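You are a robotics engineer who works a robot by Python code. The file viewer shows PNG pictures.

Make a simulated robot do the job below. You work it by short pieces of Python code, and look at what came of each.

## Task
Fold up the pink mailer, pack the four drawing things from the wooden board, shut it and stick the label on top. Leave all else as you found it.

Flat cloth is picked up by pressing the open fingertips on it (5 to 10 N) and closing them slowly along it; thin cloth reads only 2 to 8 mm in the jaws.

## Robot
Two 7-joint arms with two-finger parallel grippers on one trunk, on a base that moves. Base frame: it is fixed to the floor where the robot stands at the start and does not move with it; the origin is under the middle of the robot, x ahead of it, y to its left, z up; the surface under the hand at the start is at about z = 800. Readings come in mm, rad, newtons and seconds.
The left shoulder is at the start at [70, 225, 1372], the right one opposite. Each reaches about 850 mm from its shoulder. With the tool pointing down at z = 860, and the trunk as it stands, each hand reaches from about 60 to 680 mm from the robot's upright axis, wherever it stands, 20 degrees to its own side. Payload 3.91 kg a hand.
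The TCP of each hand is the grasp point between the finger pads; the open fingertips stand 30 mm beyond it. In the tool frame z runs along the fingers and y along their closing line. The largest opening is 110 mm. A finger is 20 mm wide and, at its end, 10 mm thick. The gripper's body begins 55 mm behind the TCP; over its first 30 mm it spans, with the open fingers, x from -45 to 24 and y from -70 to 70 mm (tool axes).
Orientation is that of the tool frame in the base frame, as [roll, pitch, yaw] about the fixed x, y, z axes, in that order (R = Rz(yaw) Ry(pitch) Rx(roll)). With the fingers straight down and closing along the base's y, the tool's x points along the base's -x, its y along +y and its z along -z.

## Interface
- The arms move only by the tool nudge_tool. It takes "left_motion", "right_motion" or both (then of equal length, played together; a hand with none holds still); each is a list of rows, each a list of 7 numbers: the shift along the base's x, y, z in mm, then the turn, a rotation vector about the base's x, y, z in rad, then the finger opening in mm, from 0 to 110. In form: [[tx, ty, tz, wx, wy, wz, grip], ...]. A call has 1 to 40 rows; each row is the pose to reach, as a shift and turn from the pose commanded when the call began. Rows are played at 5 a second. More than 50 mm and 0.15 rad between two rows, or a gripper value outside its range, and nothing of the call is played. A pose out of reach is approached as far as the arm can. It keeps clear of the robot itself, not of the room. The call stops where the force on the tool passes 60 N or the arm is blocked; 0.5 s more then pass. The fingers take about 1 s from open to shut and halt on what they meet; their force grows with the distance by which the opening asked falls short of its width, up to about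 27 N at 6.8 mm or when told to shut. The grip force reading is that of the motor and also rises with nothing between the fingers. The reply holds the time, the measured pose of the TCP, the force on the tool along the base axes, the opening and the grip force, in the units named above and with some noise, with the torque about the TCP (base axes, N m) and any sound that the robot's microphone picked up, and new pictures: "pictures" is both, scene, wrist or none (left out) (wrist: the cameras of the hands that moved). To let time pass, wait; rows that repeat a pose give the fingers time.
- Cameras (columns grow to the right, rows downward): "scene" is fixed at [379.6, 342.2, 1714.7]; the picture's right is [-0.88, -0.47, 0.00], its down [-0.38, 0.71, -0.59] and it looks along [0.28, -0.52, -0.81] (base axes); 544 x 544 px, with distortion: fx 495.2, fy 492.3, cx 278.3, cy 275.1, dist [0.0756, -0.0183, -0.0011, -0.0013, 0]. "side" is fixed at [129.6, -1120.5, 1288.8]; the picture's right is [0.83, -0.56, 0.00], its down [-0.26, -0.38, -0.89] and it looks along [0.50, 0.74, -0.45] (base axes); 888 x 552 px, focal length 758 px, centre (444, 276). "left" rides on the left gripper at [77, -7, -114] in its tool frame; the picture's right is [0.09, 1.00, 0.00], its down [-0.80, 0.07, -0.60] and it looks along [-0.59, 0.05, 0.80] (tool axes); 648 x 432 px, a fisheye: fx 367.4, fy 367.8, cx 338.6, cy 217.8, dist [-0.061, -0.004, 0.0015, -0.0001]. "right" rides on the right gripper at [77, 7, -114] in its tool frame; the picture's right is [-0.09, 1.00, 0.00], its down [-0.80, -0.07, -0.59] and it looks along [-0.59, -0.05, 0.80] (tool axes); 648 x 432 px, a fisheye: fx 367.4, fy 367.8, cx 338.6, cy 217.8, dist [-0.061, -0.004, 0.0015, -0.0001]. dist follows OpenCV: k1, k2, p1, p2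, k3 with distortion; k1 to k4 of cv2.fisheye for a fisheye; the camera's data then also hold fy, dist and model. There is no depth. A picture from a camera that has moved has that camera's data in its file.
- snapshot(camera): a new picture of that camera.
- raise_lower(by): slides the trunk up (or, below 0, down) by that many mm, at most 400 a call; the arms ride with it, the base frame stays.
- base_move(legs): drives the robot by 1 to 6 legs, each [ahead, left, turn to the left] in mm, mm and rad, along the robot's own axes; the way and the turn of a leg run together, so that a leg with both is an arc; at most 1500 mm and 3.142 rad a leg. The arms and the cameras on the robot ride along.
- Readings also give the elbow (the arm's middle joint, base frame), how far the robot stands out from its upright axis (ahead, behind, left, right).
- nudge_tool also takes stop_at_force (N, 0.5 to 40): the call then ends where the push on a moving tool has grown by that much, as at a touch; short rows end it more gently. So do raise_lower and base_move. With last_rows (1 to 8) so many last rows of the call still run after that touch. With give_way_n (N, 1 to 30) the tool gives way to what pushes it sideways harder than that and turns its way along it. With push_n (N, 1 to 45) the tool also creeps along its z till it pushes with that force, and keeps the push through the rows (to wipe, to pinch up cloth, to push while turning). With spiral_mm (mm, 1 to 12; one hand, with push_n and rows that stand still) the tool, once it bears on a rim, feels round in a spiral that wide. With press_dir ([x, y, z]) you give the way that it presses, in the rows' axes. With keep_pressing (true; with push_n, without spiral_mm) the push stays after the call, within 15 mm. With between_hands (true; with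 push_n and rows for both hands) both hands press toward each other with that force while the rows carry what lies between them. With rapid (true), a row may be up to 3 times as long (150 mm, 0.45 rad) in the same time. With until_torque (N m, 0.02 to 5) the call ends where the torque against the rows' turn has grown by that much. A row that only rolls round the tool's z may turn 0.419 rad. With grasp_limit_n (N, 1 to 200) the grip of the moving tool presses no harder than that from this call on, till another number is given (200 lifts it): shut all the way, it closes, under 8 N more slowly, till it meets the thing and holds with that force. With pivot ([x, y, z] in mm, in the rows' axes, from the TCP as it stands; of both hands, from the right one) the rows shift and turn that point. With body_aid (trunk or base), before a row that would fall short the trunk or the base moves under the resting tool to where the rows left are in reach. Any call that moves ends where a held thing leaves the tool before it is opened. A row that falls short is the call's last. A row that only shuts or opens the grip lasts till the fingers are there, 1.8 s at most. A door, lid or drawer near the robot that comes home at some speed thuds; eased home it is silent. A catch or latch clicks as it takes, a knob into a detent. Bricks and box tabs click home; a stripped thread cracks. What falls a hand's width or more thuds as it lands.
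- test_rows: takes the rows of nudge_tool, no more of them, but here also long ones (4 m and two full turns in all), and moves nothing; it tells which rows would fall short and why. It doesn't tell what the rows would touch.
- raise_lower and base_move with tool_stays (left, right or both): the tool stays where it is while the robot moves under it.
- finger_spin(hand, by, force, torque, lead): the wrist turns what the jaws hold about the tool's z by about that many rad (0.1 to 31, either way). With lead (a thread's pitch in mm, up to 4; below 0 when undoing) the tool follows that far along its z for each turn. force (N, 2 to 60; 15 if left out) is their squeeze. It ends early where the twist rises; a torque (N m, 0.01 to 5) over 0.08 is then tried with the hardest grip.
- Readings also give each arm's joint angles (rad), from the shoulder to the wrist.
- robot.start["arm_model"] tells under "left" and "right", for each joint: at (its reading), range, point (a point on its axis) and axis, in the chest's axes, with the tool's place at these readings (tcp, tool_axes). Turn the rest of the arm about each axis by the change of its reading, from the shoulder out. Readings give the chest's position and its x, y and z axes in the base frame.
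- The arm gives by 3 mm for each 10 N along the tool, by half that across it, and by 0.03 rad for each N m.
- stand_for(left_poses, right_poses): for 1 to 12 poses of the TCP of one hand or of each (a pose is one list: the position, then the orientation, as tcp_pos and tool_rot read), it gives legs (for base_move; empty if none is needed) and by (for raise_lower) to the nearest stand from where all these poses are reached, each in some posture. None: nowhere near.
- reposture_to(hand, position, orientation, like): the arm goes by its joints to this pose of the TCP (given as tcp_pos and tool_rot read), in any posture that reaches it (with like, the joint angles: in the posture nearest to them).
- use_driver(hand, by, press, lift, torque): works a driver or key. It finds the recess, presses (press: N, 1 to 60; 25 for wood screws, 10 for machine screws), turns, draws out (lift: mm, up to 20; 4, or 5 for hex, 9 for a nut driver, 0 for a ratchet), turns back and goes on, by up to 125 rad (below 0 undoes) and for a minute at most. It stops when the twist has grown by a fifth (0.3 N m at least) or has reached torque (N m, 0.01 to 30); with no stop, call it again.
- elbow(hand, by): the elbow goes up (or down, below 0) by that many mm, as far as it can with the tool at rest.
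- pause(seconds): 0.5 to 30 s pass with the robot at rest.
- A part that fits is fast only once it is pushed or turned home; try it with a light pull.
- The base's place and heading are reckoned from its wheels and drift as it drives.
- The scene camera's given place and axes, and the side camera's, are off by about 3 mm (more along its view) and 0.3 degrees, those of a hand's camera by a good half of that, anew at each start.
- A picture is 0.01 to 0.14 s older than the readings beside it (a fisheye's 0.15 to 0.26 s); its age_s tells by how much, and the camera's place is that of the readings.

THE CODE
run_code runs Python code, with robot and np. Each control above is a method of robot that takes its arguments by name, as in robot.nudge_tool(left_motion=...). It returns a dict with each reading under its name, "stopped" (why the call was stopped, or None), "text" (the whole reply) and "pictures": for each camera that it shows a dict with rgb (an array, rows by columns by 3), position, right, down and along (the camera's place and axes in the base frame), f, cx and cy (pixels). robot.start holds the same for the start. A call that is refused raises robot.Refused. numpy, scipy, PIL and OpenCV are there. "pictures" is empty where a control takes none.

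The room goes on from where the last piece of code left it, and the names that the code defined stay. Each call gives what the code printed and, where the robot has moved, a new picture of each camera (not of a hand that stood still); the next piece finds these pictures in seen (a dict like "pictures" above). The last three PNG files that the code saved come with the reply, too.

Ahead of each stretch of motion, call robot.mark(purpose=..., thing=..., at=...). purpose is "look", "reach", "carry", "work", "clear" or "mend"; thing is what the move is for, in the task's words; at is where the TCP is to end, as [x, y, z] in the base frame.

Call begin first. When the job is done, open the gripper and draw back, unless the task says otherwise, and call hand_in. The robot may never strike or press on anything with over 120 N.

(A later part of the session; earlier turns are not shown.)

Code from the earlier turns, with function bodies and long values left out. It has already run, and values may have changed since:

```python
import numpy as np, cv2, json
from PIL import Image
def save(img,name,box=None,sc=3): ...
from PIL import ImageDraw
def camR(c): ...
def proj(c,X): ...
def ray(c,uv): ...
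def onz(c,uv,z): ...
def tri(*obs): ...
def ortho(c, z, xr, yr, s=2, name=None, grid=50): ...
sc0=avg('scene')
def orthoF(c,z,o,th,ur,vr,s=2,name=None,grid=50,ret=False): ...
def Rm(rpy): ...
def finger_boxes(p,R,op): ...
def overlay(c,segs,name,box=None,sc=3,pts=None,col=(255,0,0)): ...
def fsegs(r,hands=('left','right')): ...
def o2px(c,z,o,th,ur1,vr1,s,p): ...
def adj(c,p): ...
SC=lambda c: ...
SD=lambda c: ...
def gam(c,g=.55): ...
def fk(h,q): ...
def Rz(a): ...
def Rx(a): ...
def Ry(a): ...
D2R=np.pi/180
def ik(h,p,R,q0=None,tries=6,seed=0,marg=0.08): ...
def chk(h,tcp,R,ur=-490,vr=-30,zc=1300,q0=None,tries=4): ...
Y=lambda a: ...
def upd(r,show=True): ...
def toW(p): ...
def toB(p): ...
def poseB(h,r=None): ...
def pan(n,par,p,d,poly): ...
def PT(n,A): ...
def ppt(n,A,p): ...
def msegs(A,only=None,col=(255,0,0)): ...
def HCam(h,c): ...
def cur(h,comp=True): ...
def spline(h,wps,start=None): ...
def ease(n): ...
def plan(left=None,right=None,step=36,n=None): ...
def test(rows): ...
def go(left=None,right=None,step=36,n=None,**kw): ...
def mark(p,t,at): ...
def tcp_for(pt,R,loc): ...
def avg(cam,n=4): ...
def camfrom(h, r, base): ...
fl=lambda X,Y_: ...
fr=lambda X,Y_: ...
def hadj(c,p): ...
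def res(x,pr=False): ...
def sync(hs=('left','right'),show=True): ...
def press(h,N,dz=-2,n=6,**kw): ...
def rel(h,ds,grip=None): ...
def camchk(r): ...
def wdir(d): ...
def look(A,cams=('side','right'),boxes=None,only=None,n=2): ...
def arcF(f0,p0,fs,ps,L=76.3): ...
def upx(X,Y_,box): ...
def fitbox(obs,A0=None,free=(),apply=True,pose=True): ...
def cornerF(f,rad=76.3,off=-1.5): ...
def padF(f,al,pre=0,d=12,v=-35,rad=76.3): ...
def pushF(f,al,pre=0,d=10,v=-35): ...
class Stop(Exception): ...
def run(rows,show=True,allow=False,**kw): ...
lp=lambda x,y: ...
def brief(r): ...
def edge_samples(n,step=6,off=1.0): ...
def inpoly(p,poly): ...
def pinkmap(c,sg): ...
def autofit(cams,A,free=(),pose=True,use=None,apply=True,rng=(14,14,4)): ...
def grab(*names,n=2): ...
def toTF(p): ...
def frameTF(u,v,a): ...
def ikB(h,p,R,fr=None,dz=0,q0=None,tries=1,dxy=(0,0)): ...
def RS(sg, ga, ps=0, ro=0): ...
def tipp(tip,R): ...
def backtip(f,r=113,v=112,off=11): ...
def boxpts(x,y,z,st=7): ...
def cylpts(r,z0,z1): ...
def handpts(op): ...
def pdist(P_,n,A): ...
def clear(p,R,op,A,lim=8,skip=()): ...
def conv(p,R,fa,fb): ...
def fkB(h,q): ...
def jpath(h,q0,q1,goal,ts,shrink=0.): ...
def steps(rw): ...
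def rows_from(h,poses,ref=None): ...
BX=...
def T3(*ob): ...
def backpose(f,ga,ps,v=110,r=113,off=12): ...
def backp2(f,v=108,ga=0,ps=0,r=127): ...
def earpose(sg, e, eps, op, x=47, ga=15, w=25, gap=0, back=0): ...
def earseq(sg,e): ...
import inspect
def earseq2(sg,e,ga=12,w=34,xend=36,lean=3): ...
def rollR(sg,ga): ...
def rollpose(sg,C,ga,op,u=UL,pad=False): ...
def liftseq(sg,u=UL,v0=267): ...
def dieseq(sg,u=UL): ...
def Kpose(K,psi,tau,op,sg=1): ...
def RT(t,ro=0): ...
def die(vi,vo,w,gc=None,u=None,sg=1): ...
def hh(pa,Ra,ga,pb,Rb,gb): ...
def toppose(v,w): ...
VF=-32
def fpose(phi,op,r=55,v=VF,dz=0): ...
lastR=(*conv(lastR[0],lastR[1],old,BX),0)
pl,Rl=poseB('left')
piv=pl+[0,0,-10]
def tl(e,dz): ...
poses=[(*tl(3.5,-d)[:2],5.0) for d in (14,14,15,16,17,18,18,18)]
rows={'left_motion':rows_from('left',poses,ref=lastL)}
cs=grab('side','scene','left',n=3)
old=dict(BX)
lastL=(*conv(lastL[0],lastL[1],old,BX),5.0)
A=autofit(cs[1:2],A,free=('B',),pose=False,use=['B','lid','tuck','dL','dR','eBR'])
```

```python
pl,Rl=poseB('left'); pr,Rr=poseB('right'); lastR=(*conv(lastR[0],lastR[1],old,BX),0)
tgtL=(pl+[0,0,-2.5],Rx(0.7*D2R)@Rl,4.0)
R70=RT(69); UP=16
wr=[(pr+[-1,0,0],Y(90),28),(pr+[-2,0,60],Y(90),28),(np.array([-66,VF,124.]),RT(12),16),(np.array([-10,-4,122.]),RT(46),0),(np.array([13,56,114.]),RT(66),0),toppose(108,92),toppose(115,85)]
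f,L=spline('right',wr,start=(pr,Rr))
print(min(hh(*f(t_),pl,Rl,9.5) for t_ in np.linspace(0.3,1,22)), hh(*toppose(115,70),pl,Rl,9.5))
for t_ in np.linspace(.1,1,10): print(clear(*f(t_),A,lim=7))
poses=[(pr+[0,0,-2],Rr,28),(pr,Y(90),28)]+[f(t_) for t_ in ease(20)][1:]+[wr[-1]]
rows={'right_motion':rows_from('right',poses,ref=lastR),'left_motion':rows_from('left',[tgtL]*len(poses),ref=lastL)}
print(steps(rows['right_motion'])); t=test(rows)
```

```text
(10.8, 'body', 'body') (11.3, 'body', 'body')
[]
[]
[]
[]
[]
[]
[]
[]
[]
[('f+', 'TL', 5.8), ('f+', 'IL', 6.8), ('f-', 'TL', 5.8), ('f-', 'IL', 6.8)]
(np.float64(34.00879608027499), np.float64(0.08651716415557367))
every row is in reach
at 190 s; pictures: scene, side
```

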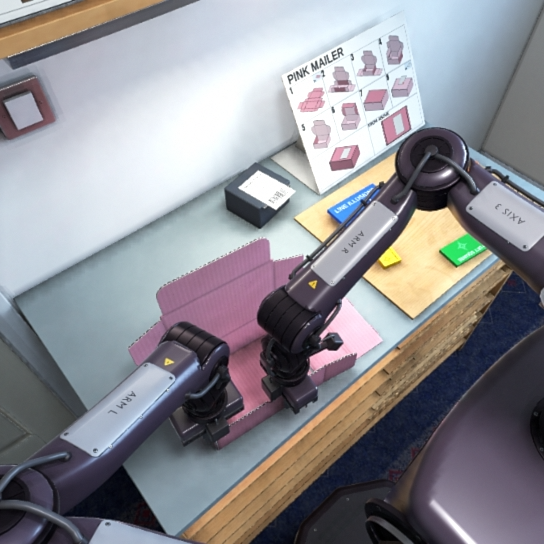

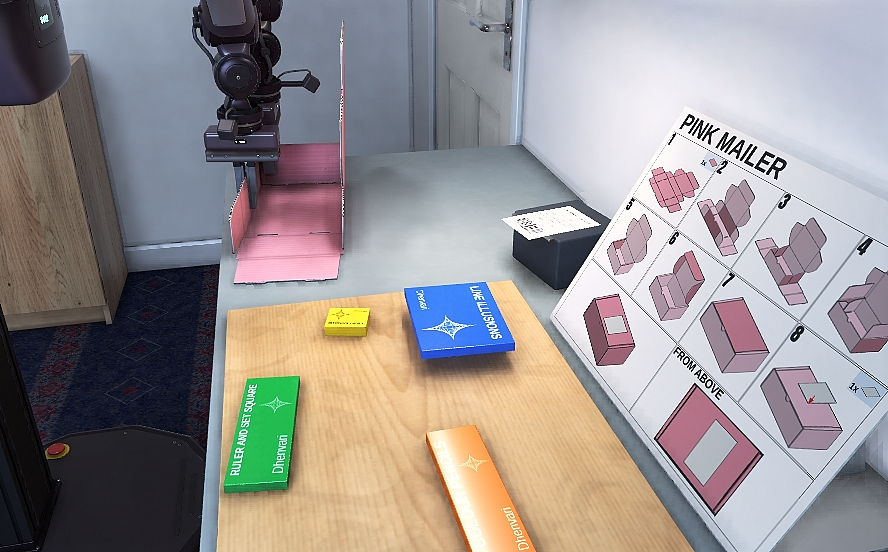

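```python
tgtL=(tgtL[0],tgtL[1],5.0)
rows={'right_motion':rows_from('right',poses,ref=lastR),'left_motion':rows_from('left',[tgtL]*len(poses),ref=lastL)}
mark('reach','pink mailer: top of the left wall',poses[-1][0])
r=run(rows); lastR=poses[-1]; lastL=tgtL
cs=grab('side','scene','right')
old=dict(BX); old['c']=BX['c'].copy()
A=autofit(cs[:2],A,free=('B','F'),pose=True,use=['base','SR','IR','TR','B','lid','tuck','dL','dR','F','eFR','eBR'])
lastR=(*conv(lastR[0],lastR[1],old,BX),0); lastL=(*conv(lastL[0],lastL[1],old,BX),5.0)
pr,Rr=poseB('right'); print(poseB('left')[0],pr,pr+Rr@[9,0,29])
overlay(cs[2],msegs(A,['SL','TL','IL','F','base','B']),'b.png',(160,0,600,260),3.1)
```

```text
t 194.6 stopped: None
  left p [-52.3 114.2  56.9] zyx [-179.5   -0.1    1.6] F [-0.   1.3  4.8]  T [-0.67  0.09 -0.15] op 9.3 g 15.4 q [ 1.77  0.69 -2.13  1.99 -1.14 -0.05 -0.44]
  right p [ 14.7  90.7 102.6] zyx [90.1 -0.1 69.2] F [-0.5 -0.2 -0.3]  T [-0.01 -0.02 -0.01] op 0.0 g 21.7 q [ 1.23  0.48 -1.83  1.63 -0.04  0.17  1.15]
  | stops so far: 2, the hardest at 89 N
autofit shift [ 1.12 -0.57 -0.04] {'B': 86.3, 'F': 90.1} -218
[-53.5  114.74  56.87] [ 13.54  91.31 102.57] [ 13.6  115.21  83.84]
at 195 s; pictures: scene, right, side, b.png
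```

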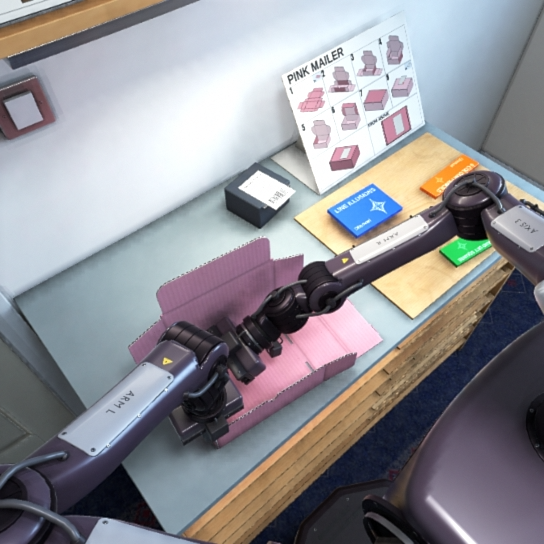

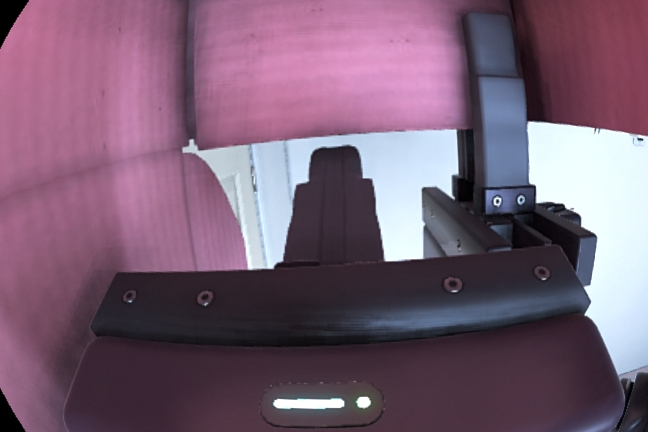

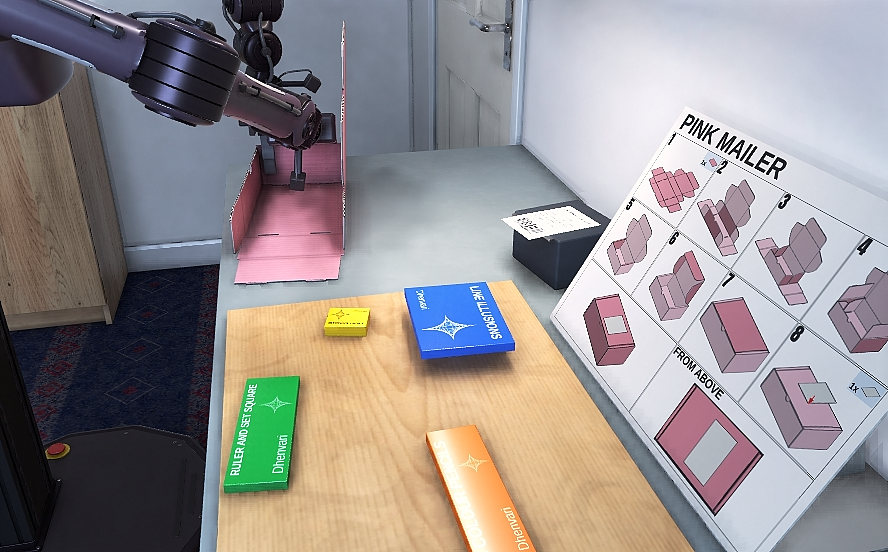

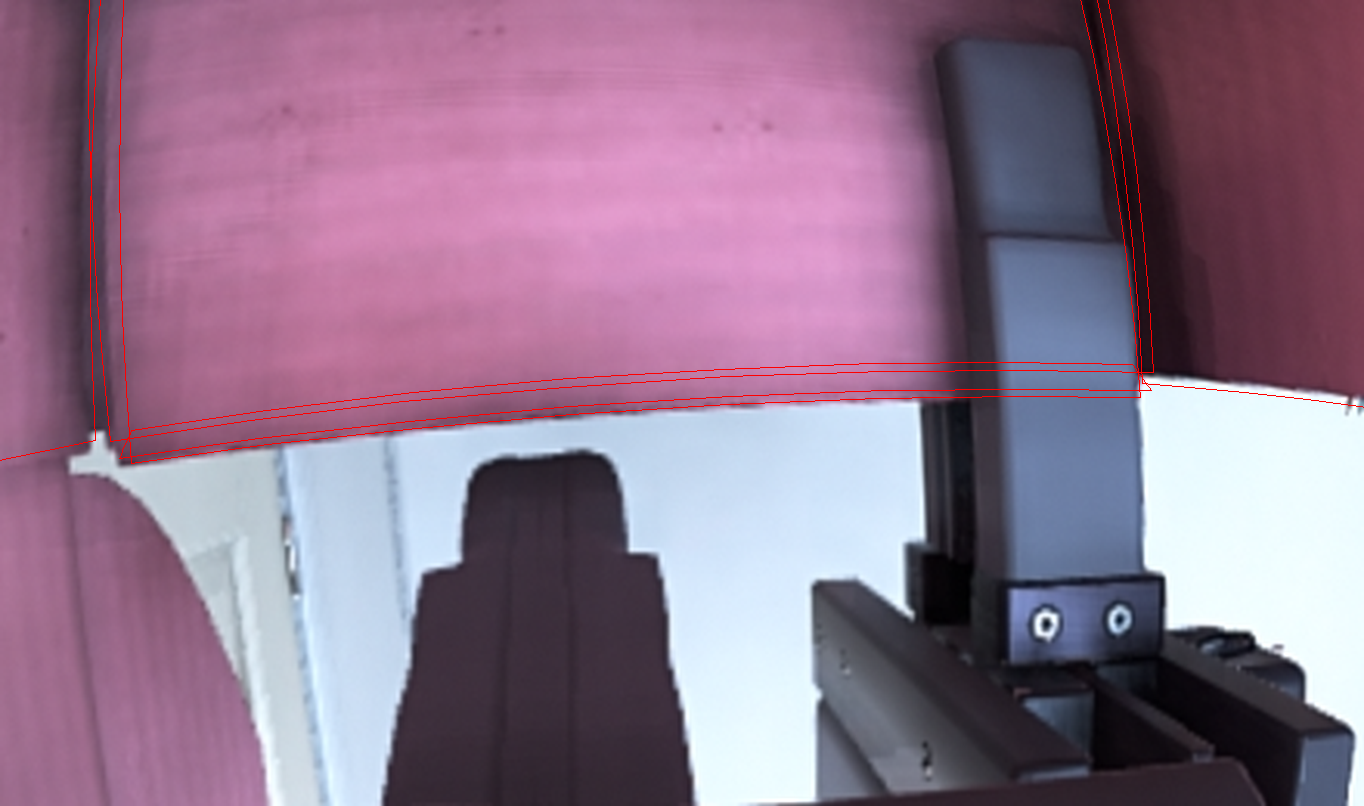

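```python
dz=[-4,-8,-12,-16,-20,-24,-27,-30,-32,-33,-33,-33]
rows=rel('right',[(0,-0.5,d) for d in dz]); rows['left_motion']=[[0,0,0,0,0,0,5.0 if i<4 else 8.2] for i in range(len(dz))]
mark('work','pink mailer: press the left wall home',pr+[0,0,-9])
r=run(rows); lastR=(lastR[0]+[0,-.5,-33],lastR[1],0); lastL=(lastL[0],lastL[1],8.2)
pr,Rr=poseB('right'); print(pr+Rr@[9,0,29])
cs=grab('side','scene','right',n=3)
autofit(cs[:2],A,free=('B','F'),pose=True,use=['base','SR','IR','TR','B','lid','tuck','dL','dR','F','eFR','eBR'],apply=False)
overlay(cs[2],msegs(A,['SL','TL','IL','F','base','B']),'b.png',(160,0,600,260),3.1); save(cs[0]['rgb'],'a.png',(250,135,350,200),13)
```

```text
t 197.0 stopped: None
  left p [-53.5 114.6  56.4] zyx [-179.5   -0.3    2.5] F [3.1 2.8 1.4] Fm [3.05 3.38 2.04] T [-0.28  0.07 -0.01] op 10.5 g 8.2 q [ 1.76  0.68 -2.13  1.98 -1.14 -0.05 -0.44]
  right p [17.1 92.5 93.8] zyx [91.   0.  72.6] F [-2.7 -4.2 40.9] Fm [-2.26 -4.87 40.77] T [0.83 0.07 0.03] op 0.0 g 22.0 q [ 1.17  0.46 -1.83  1.57  0.02  0.22  1.1 ]
  | stops so far: 2, the hardest at 89 N
[ 17.27 117.46  76.52]
autofit shift [-0.05  0.03  0.05] {'B': 86.2, 'F': 90.1} -222
at 197 s; pictures: scene, right, side, b.png, a.png
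```

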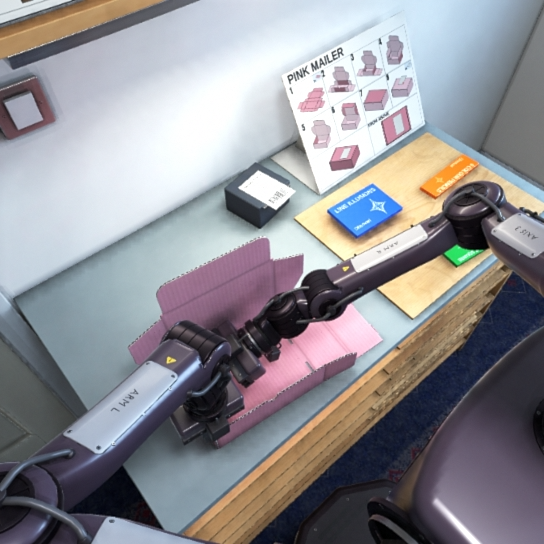

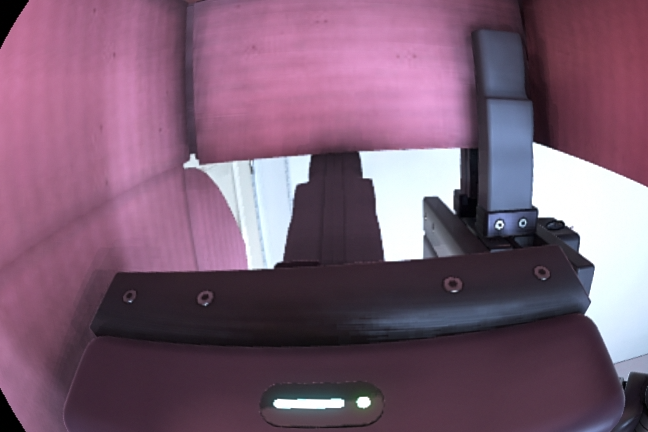

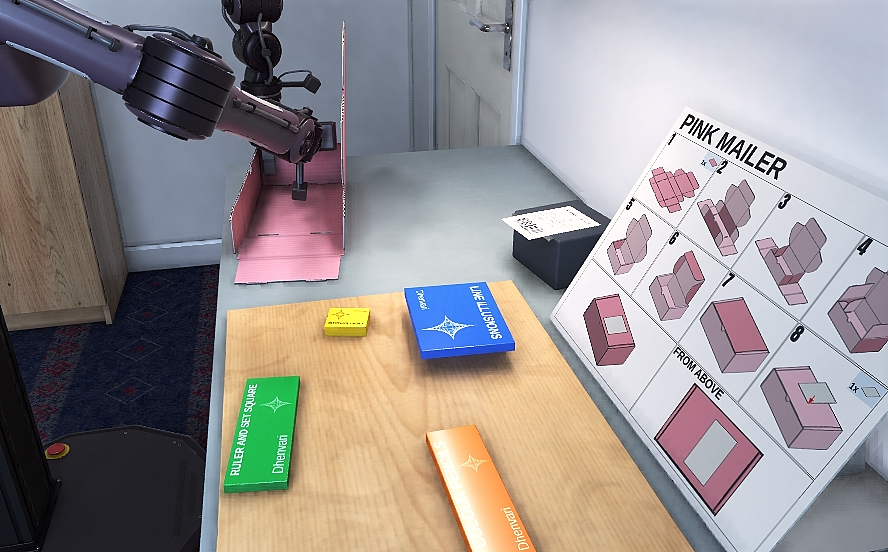

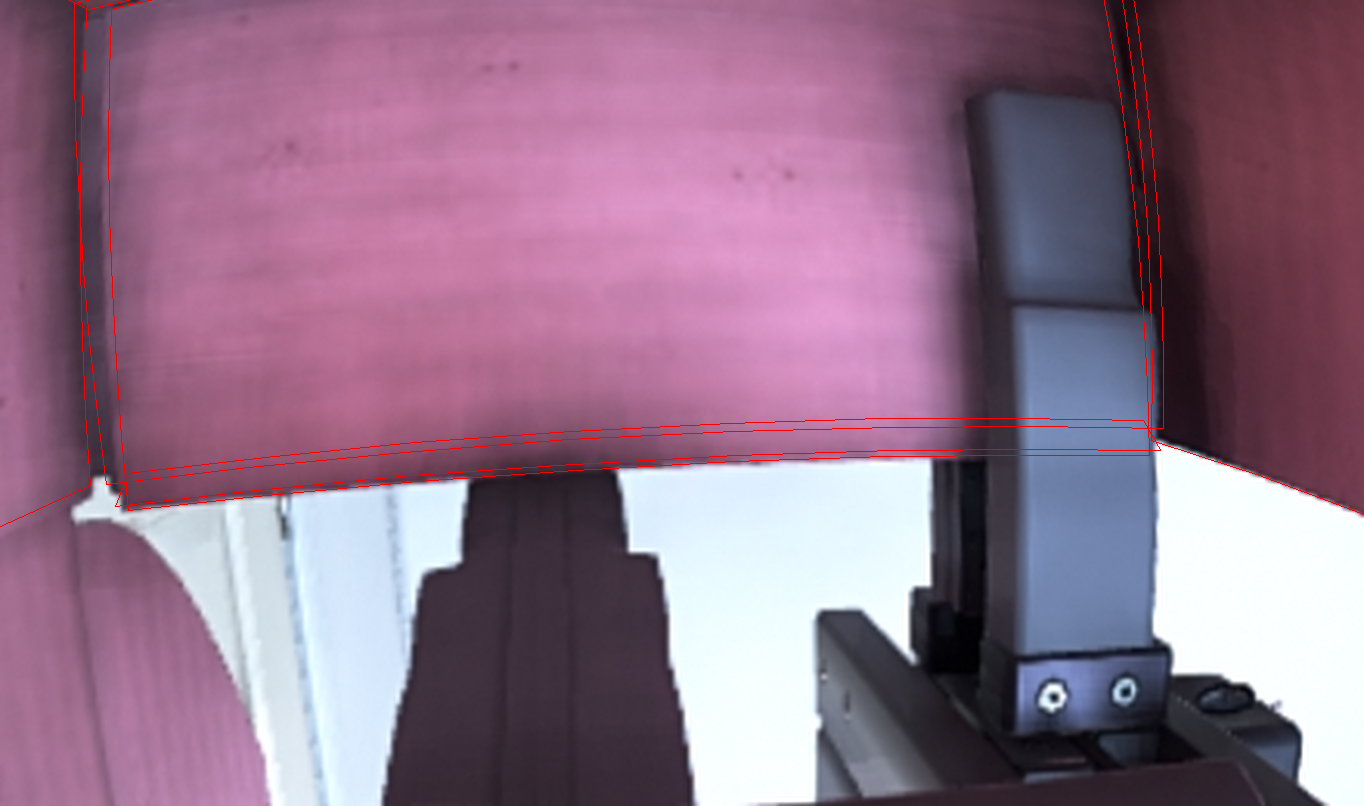

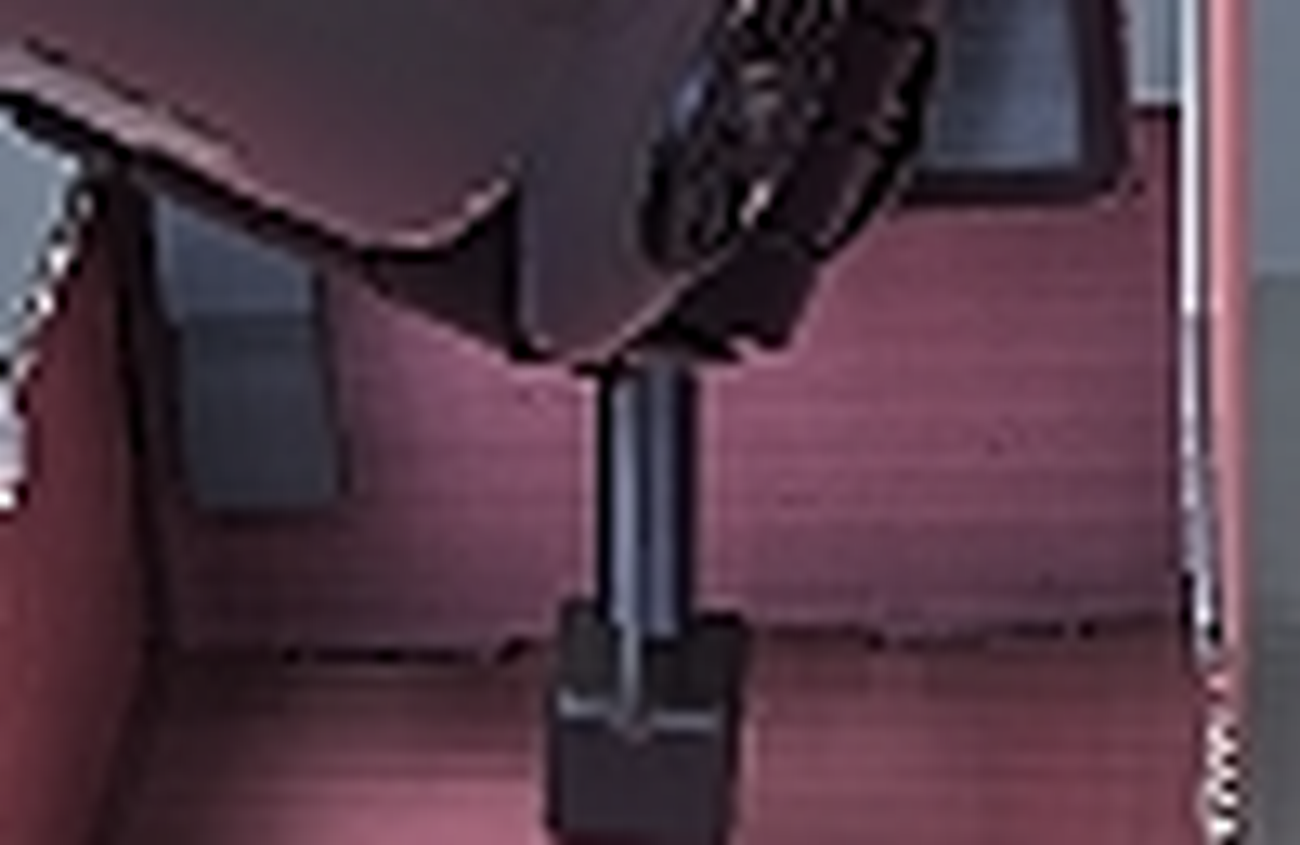

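```python
dz=[6,12,16,17,17,17,17,17]
rows=rel('right',[(0,0,d) for d in dz]); rows['left_motion']=[[0,0,0,0,0,0,8.2 if i<2 else 0] for i in range(len(dz))]
mark('work','pink mailer: press the left wall home',pr)
r=run(rows); lastR=(lastR[0]+[0,0,17],lastR[1],0); lastL=(lastL[0],lastL[1],0)
pr,Rr=poseB('right'); print(pr+Rr@[9,0,29])
cs=grab('side','scene','right',n=3)
overlay(cs[2],msegs(A,['SL','TL','IL','F','base','B']),'b.png',(160,0,600,260),3.1); save(cs[0]['rgb'],'a.png',(250,135,350,200),13)
```

```text
t 198.7 stopped: None
  left p [-53.6 114.7  56.5] zyx [-179.5   -0.3    1.2] F [-1.   1.8  4.2] Fm [-0.8   0.83  3.55] T [-0.95 -0.05 -0.09] op 8.9 g 27.3 q [ 1.76  0.69 -2.13  1.99 -1.14 -0.05 -0.45]
  right p [16.  93.8 94.9] zyx [90.5 -0.  70.3] F [ 0.4  0.7 13.8] Fm [-0.21  1.48 13.56] T [ 0.31 -0.01 -0.01] op 0.0 g 20.4 q [ 1.2   0.47 -1.82  1.59 -0.03  0.19  1.12]
  | stops so far: 2, the hardest at 89 N
[ 16.12 118.09  76.62]
at 199 s; pictures: scene, side, b.png, a.png
```

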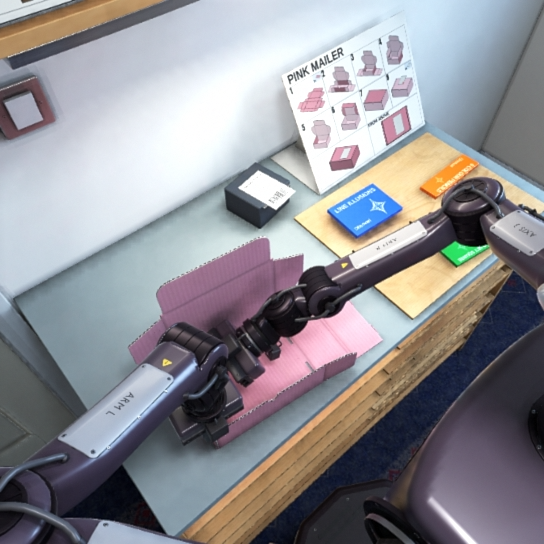

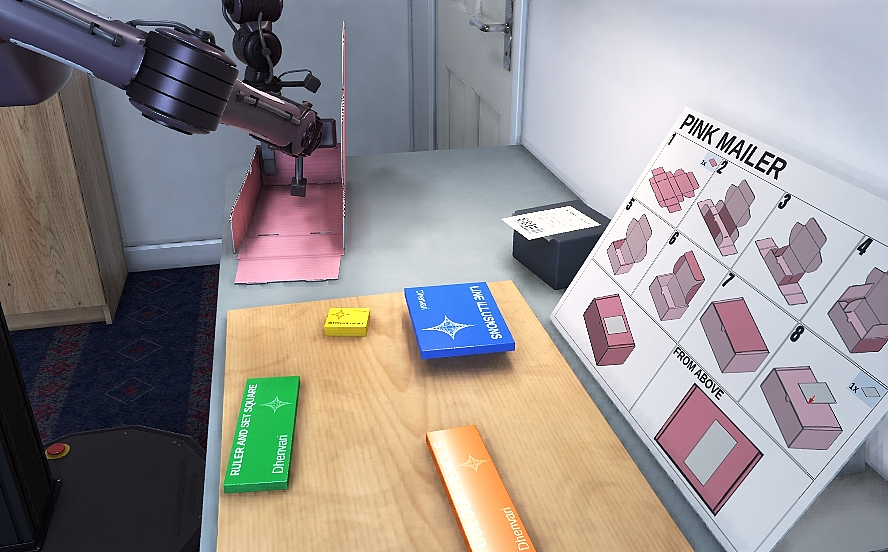

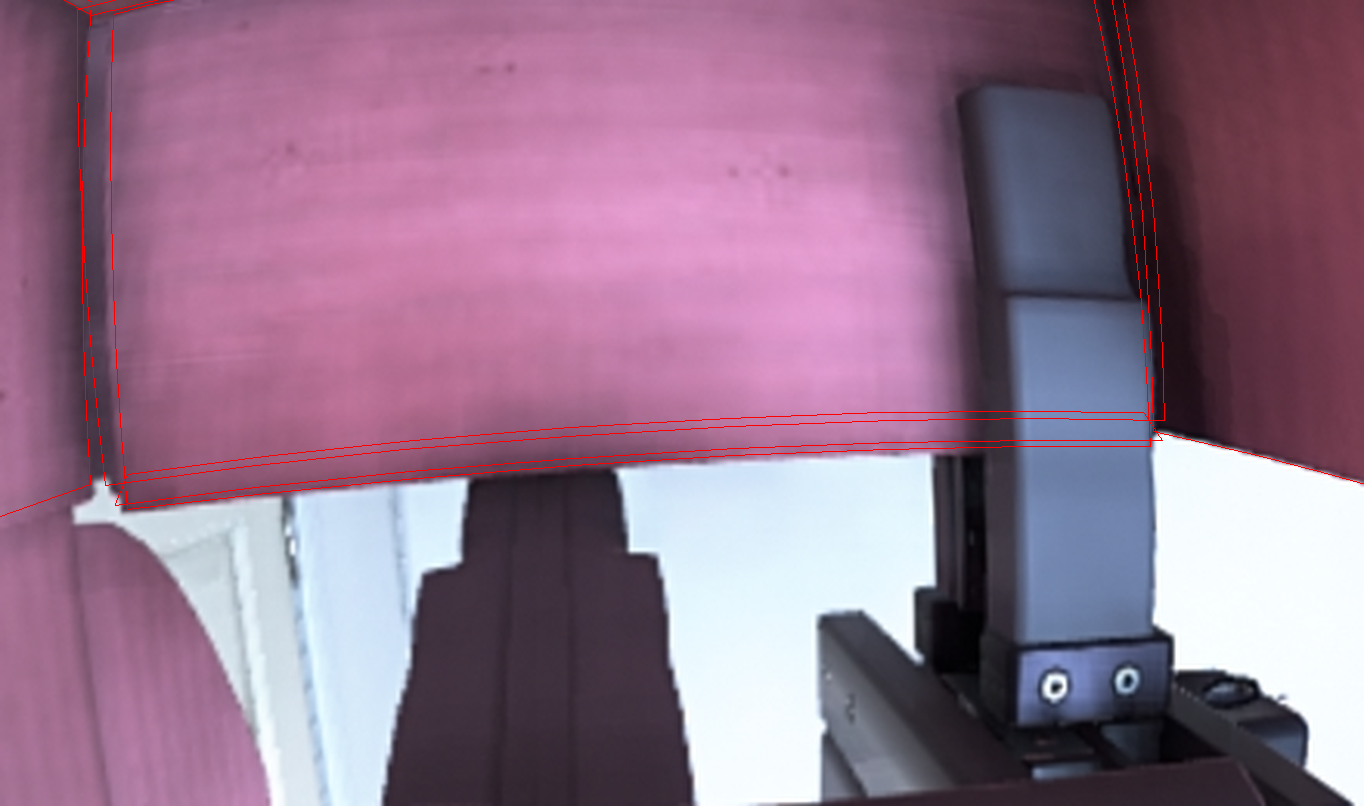

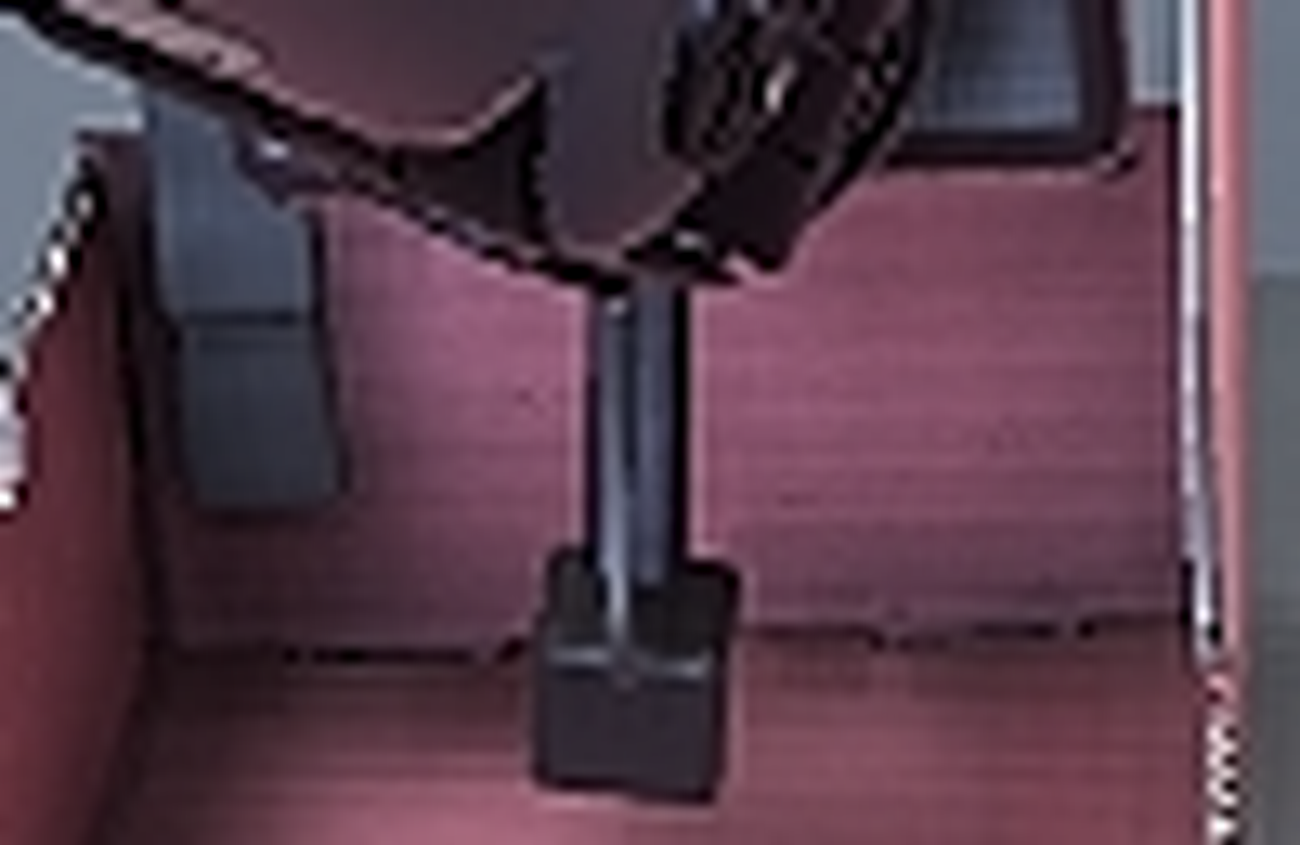

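```python
ds_=[(0,0,8),(0,-2,14),(0,-5,15),(0,-5.5,12),(0,-5.5,7),(0,-6,2),(0,-6.5,-3),(0,-7,-8),(0,-7.5,-12),(0,-7.5,-15),(0,-7.5,-15),(0,-7.5,-15)]
rows=rel('right',ds_); rows['left_motion']=[[0,0,0,0,0,0,0 if i<5 else 7.8] for i in range(len(ds_))]
mark('work','pink mailer: press the left wall home',pr+[0,-6,-2])
r=run(rows); lastR=(lastR[0]+ds_[-1],lastR[1],0); lastL=(lastL[0],lastL[1],7.8)
pr,Rr=poseB('right'); print(pr+Rr@[9,0,29])
cs=grab('side','scene','right',n=3)
overlay(cs[2],msegs(A,['SL','TL','IL','F','base','B']),'b.png',(160,0,600,260),3.1); save(cs[0]['rgb'],'a.png',(250,135,350,200),13)
```

```text
t 201.2 stopped: None
  left p [-53.3 115.5  57. ] zyx [-179.2   -0.2    2.2] F [1.5 4.3 3.9] Fm [0.67 3.36 3.78] T [-0.36  0.14 -0.06] op 10.3 g 8.6 q [ 1.77  0.69 -2.13  1.99 -1.15 -0.05 -0.44]
  right p [16.5 80.  79. ] zyx [90.3  0.  70.2] F [ 0.5 -6.7 13.2] Fm [-0.42 -6.93 12.72] T [0.33 0.03 0.04] op 0.0 g 21.5 q [ 1.18  0.48 -1.84  1.58 -0.    0.21  1.1 ]
  | stops so far: 2, the hardest at 89 N
[ 16.59 104.2   60.67]
at 201 s; pictures: scene, right, side, b.png, a.png
```

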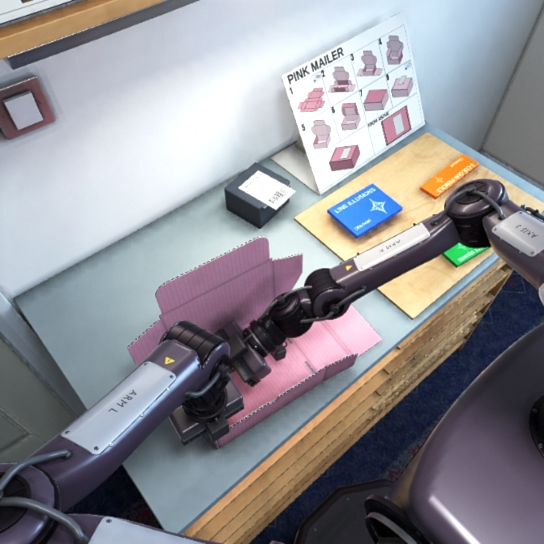

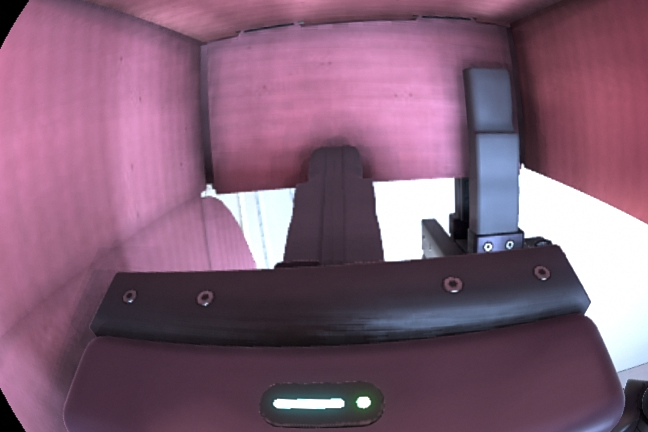

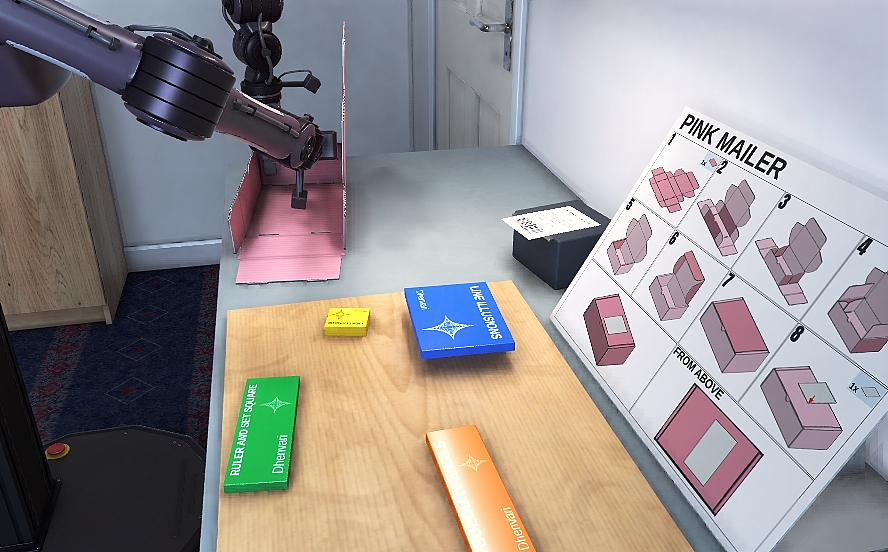

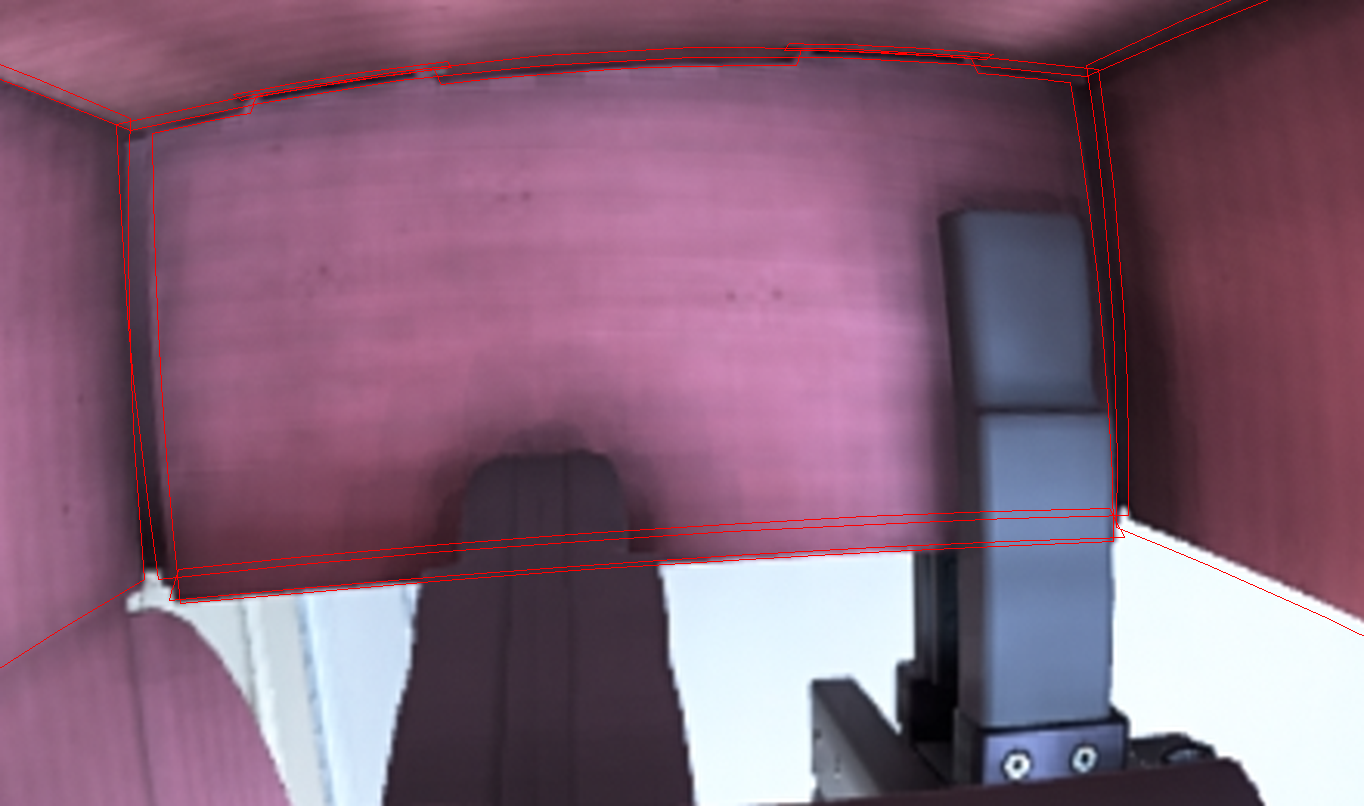

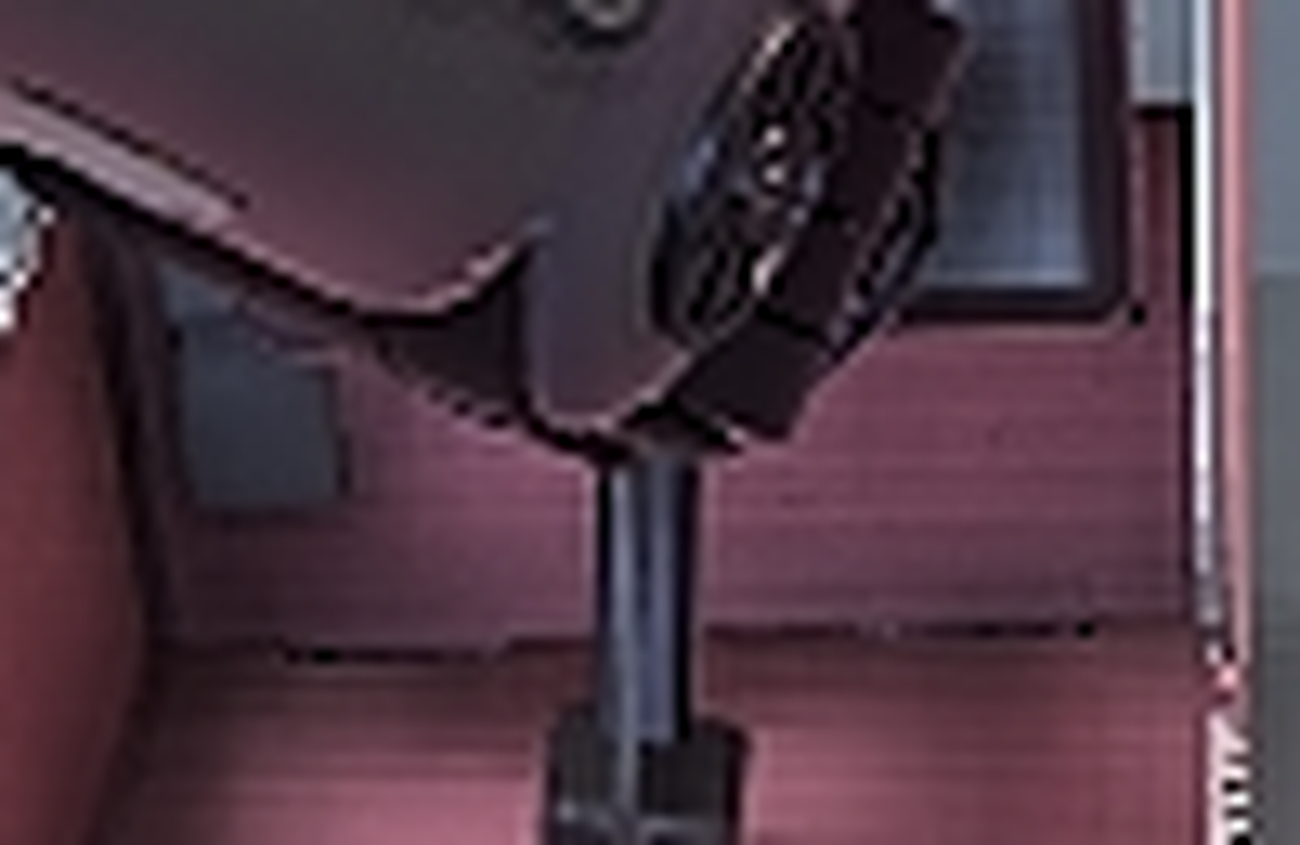

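```python
cs=grab('side','scene','right','left',n=6)
A1=autofit(cs[:2],A,free=('B','F'),pose=True,use=['base','SR','IR','TR','B','lid','tuck','dL','dR','F','eFR','eBR'],apply=False)
im=cs[2]['rgb'].astype(float); im=np.clip((im/255)**0.6*255,0,255).astype(np.uint8)
save(im,'a.png',(195,0,335,60),10); save(im,'b.png',(390,0,530,50),10); save(cs[3]['rgb'],'c.png',(280,0,420,240),4)
```

```text
autofit shift [0.53 0.9  0.23] {'B': 86.2, 'F': 86.5} -228
at 201 s; pictures: a.png, b.png, c.png
```

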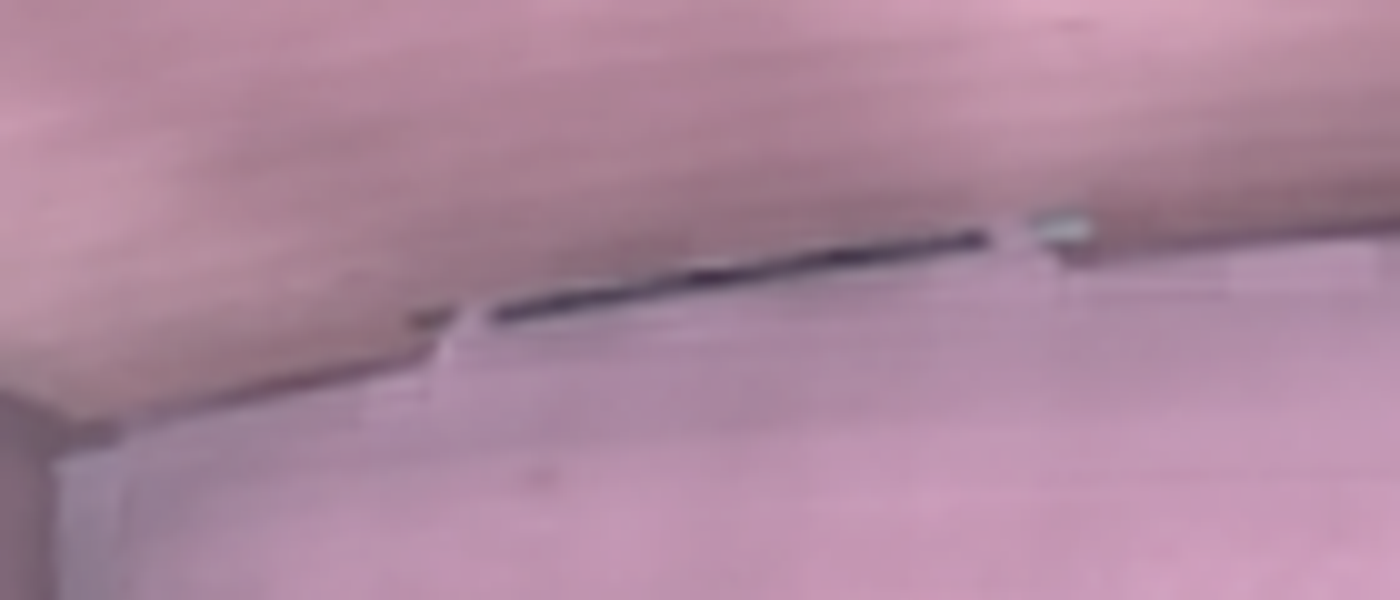

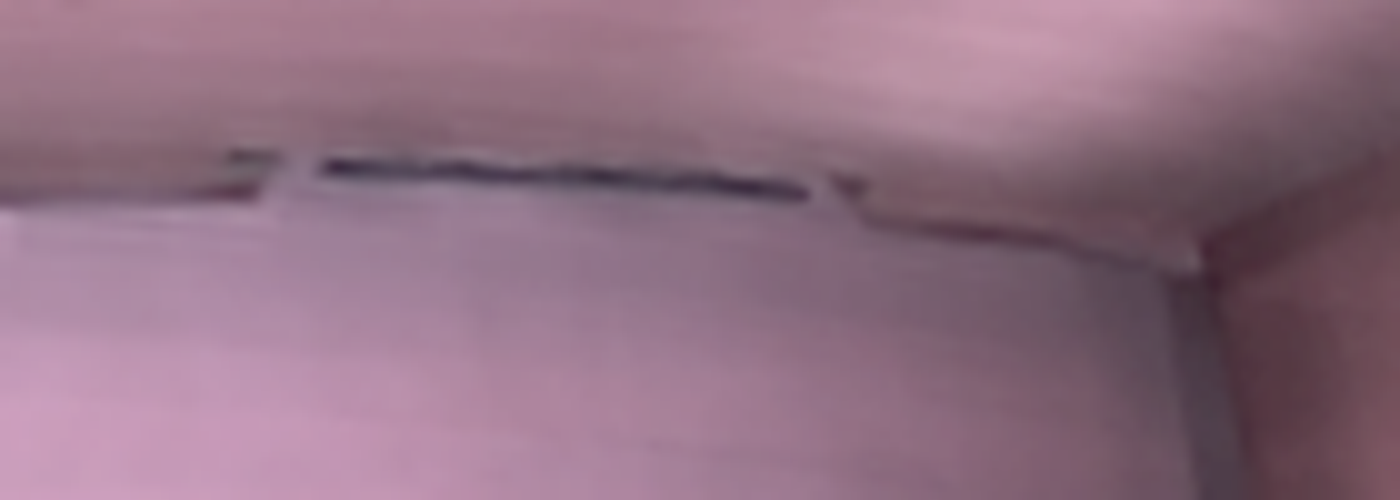

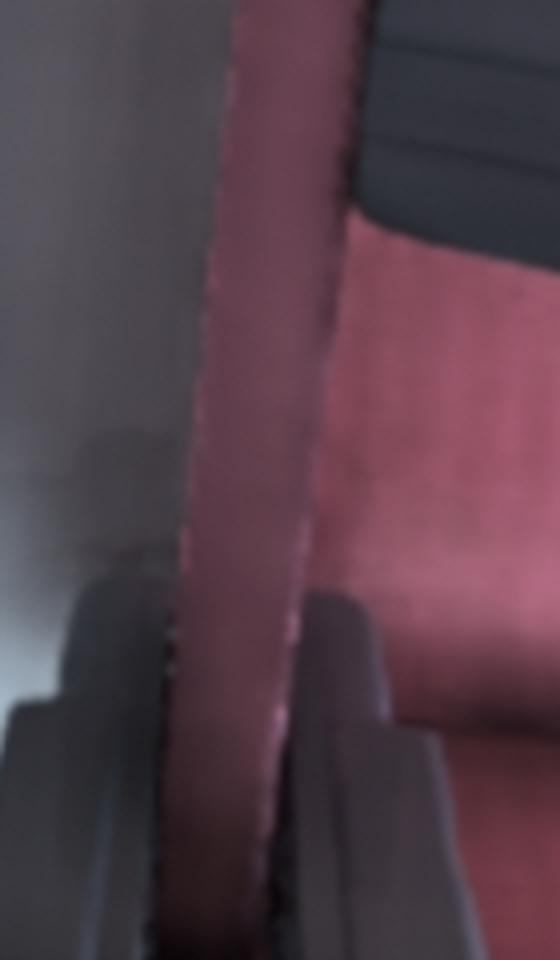

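```python
cS,cC=grab('side','scene',n=8)
def zoom(c,name,box,sc,grid=10):
    im=Image.fromarray(c['rgb']).crop(box); im=im.resize((int(im.width*sc),int(im.height*sc)),Image.LANCZOS); D=ImageDraw.Draw(im)
    for x in range(-(-box[0]//grid)*grid,box[2],grid):
        X=(x+.5-box[0])*sc; D.line([X,0,X,6],fill=(255,0,0)); 
        if x%(2*grid)==0: D.text((X-8,7),str(x),fill=(255,0,0))
    for y in range(-(-box[1]//grid)*grid,box[3],grid):
        Y_=(y+.5-box[1])*sc; D.line([0,Y_,6,Y_],fill=(255,0,0))
        if y%(2*grid)==0: D.text((8,Y_-5),str(y),fill=(255,0,0))
    im.save(name)
zoom(cS,'a.png',(210,270,550,552),4); zoom(SC(sc0) if 'dist' in sc0 and not sc0.get('cal') else sc0,'b.png',(310,140,520,290),6.5); zoom(cC,'c.png',(310,140,520,290),6.5)
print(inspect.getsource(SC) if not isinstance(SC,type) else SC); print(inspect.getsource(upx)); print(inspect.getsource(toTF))
```

```text
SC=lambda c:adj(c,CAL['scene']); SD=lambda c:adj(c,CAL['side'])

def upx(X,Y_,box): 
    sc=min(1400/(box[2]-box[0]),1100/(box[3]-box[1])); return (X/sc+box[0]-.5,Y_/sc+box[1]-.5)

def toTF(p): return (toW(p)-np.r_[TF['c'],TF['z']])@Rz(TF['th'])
at 201 s; pictures: a.png, b.png, c.png
```

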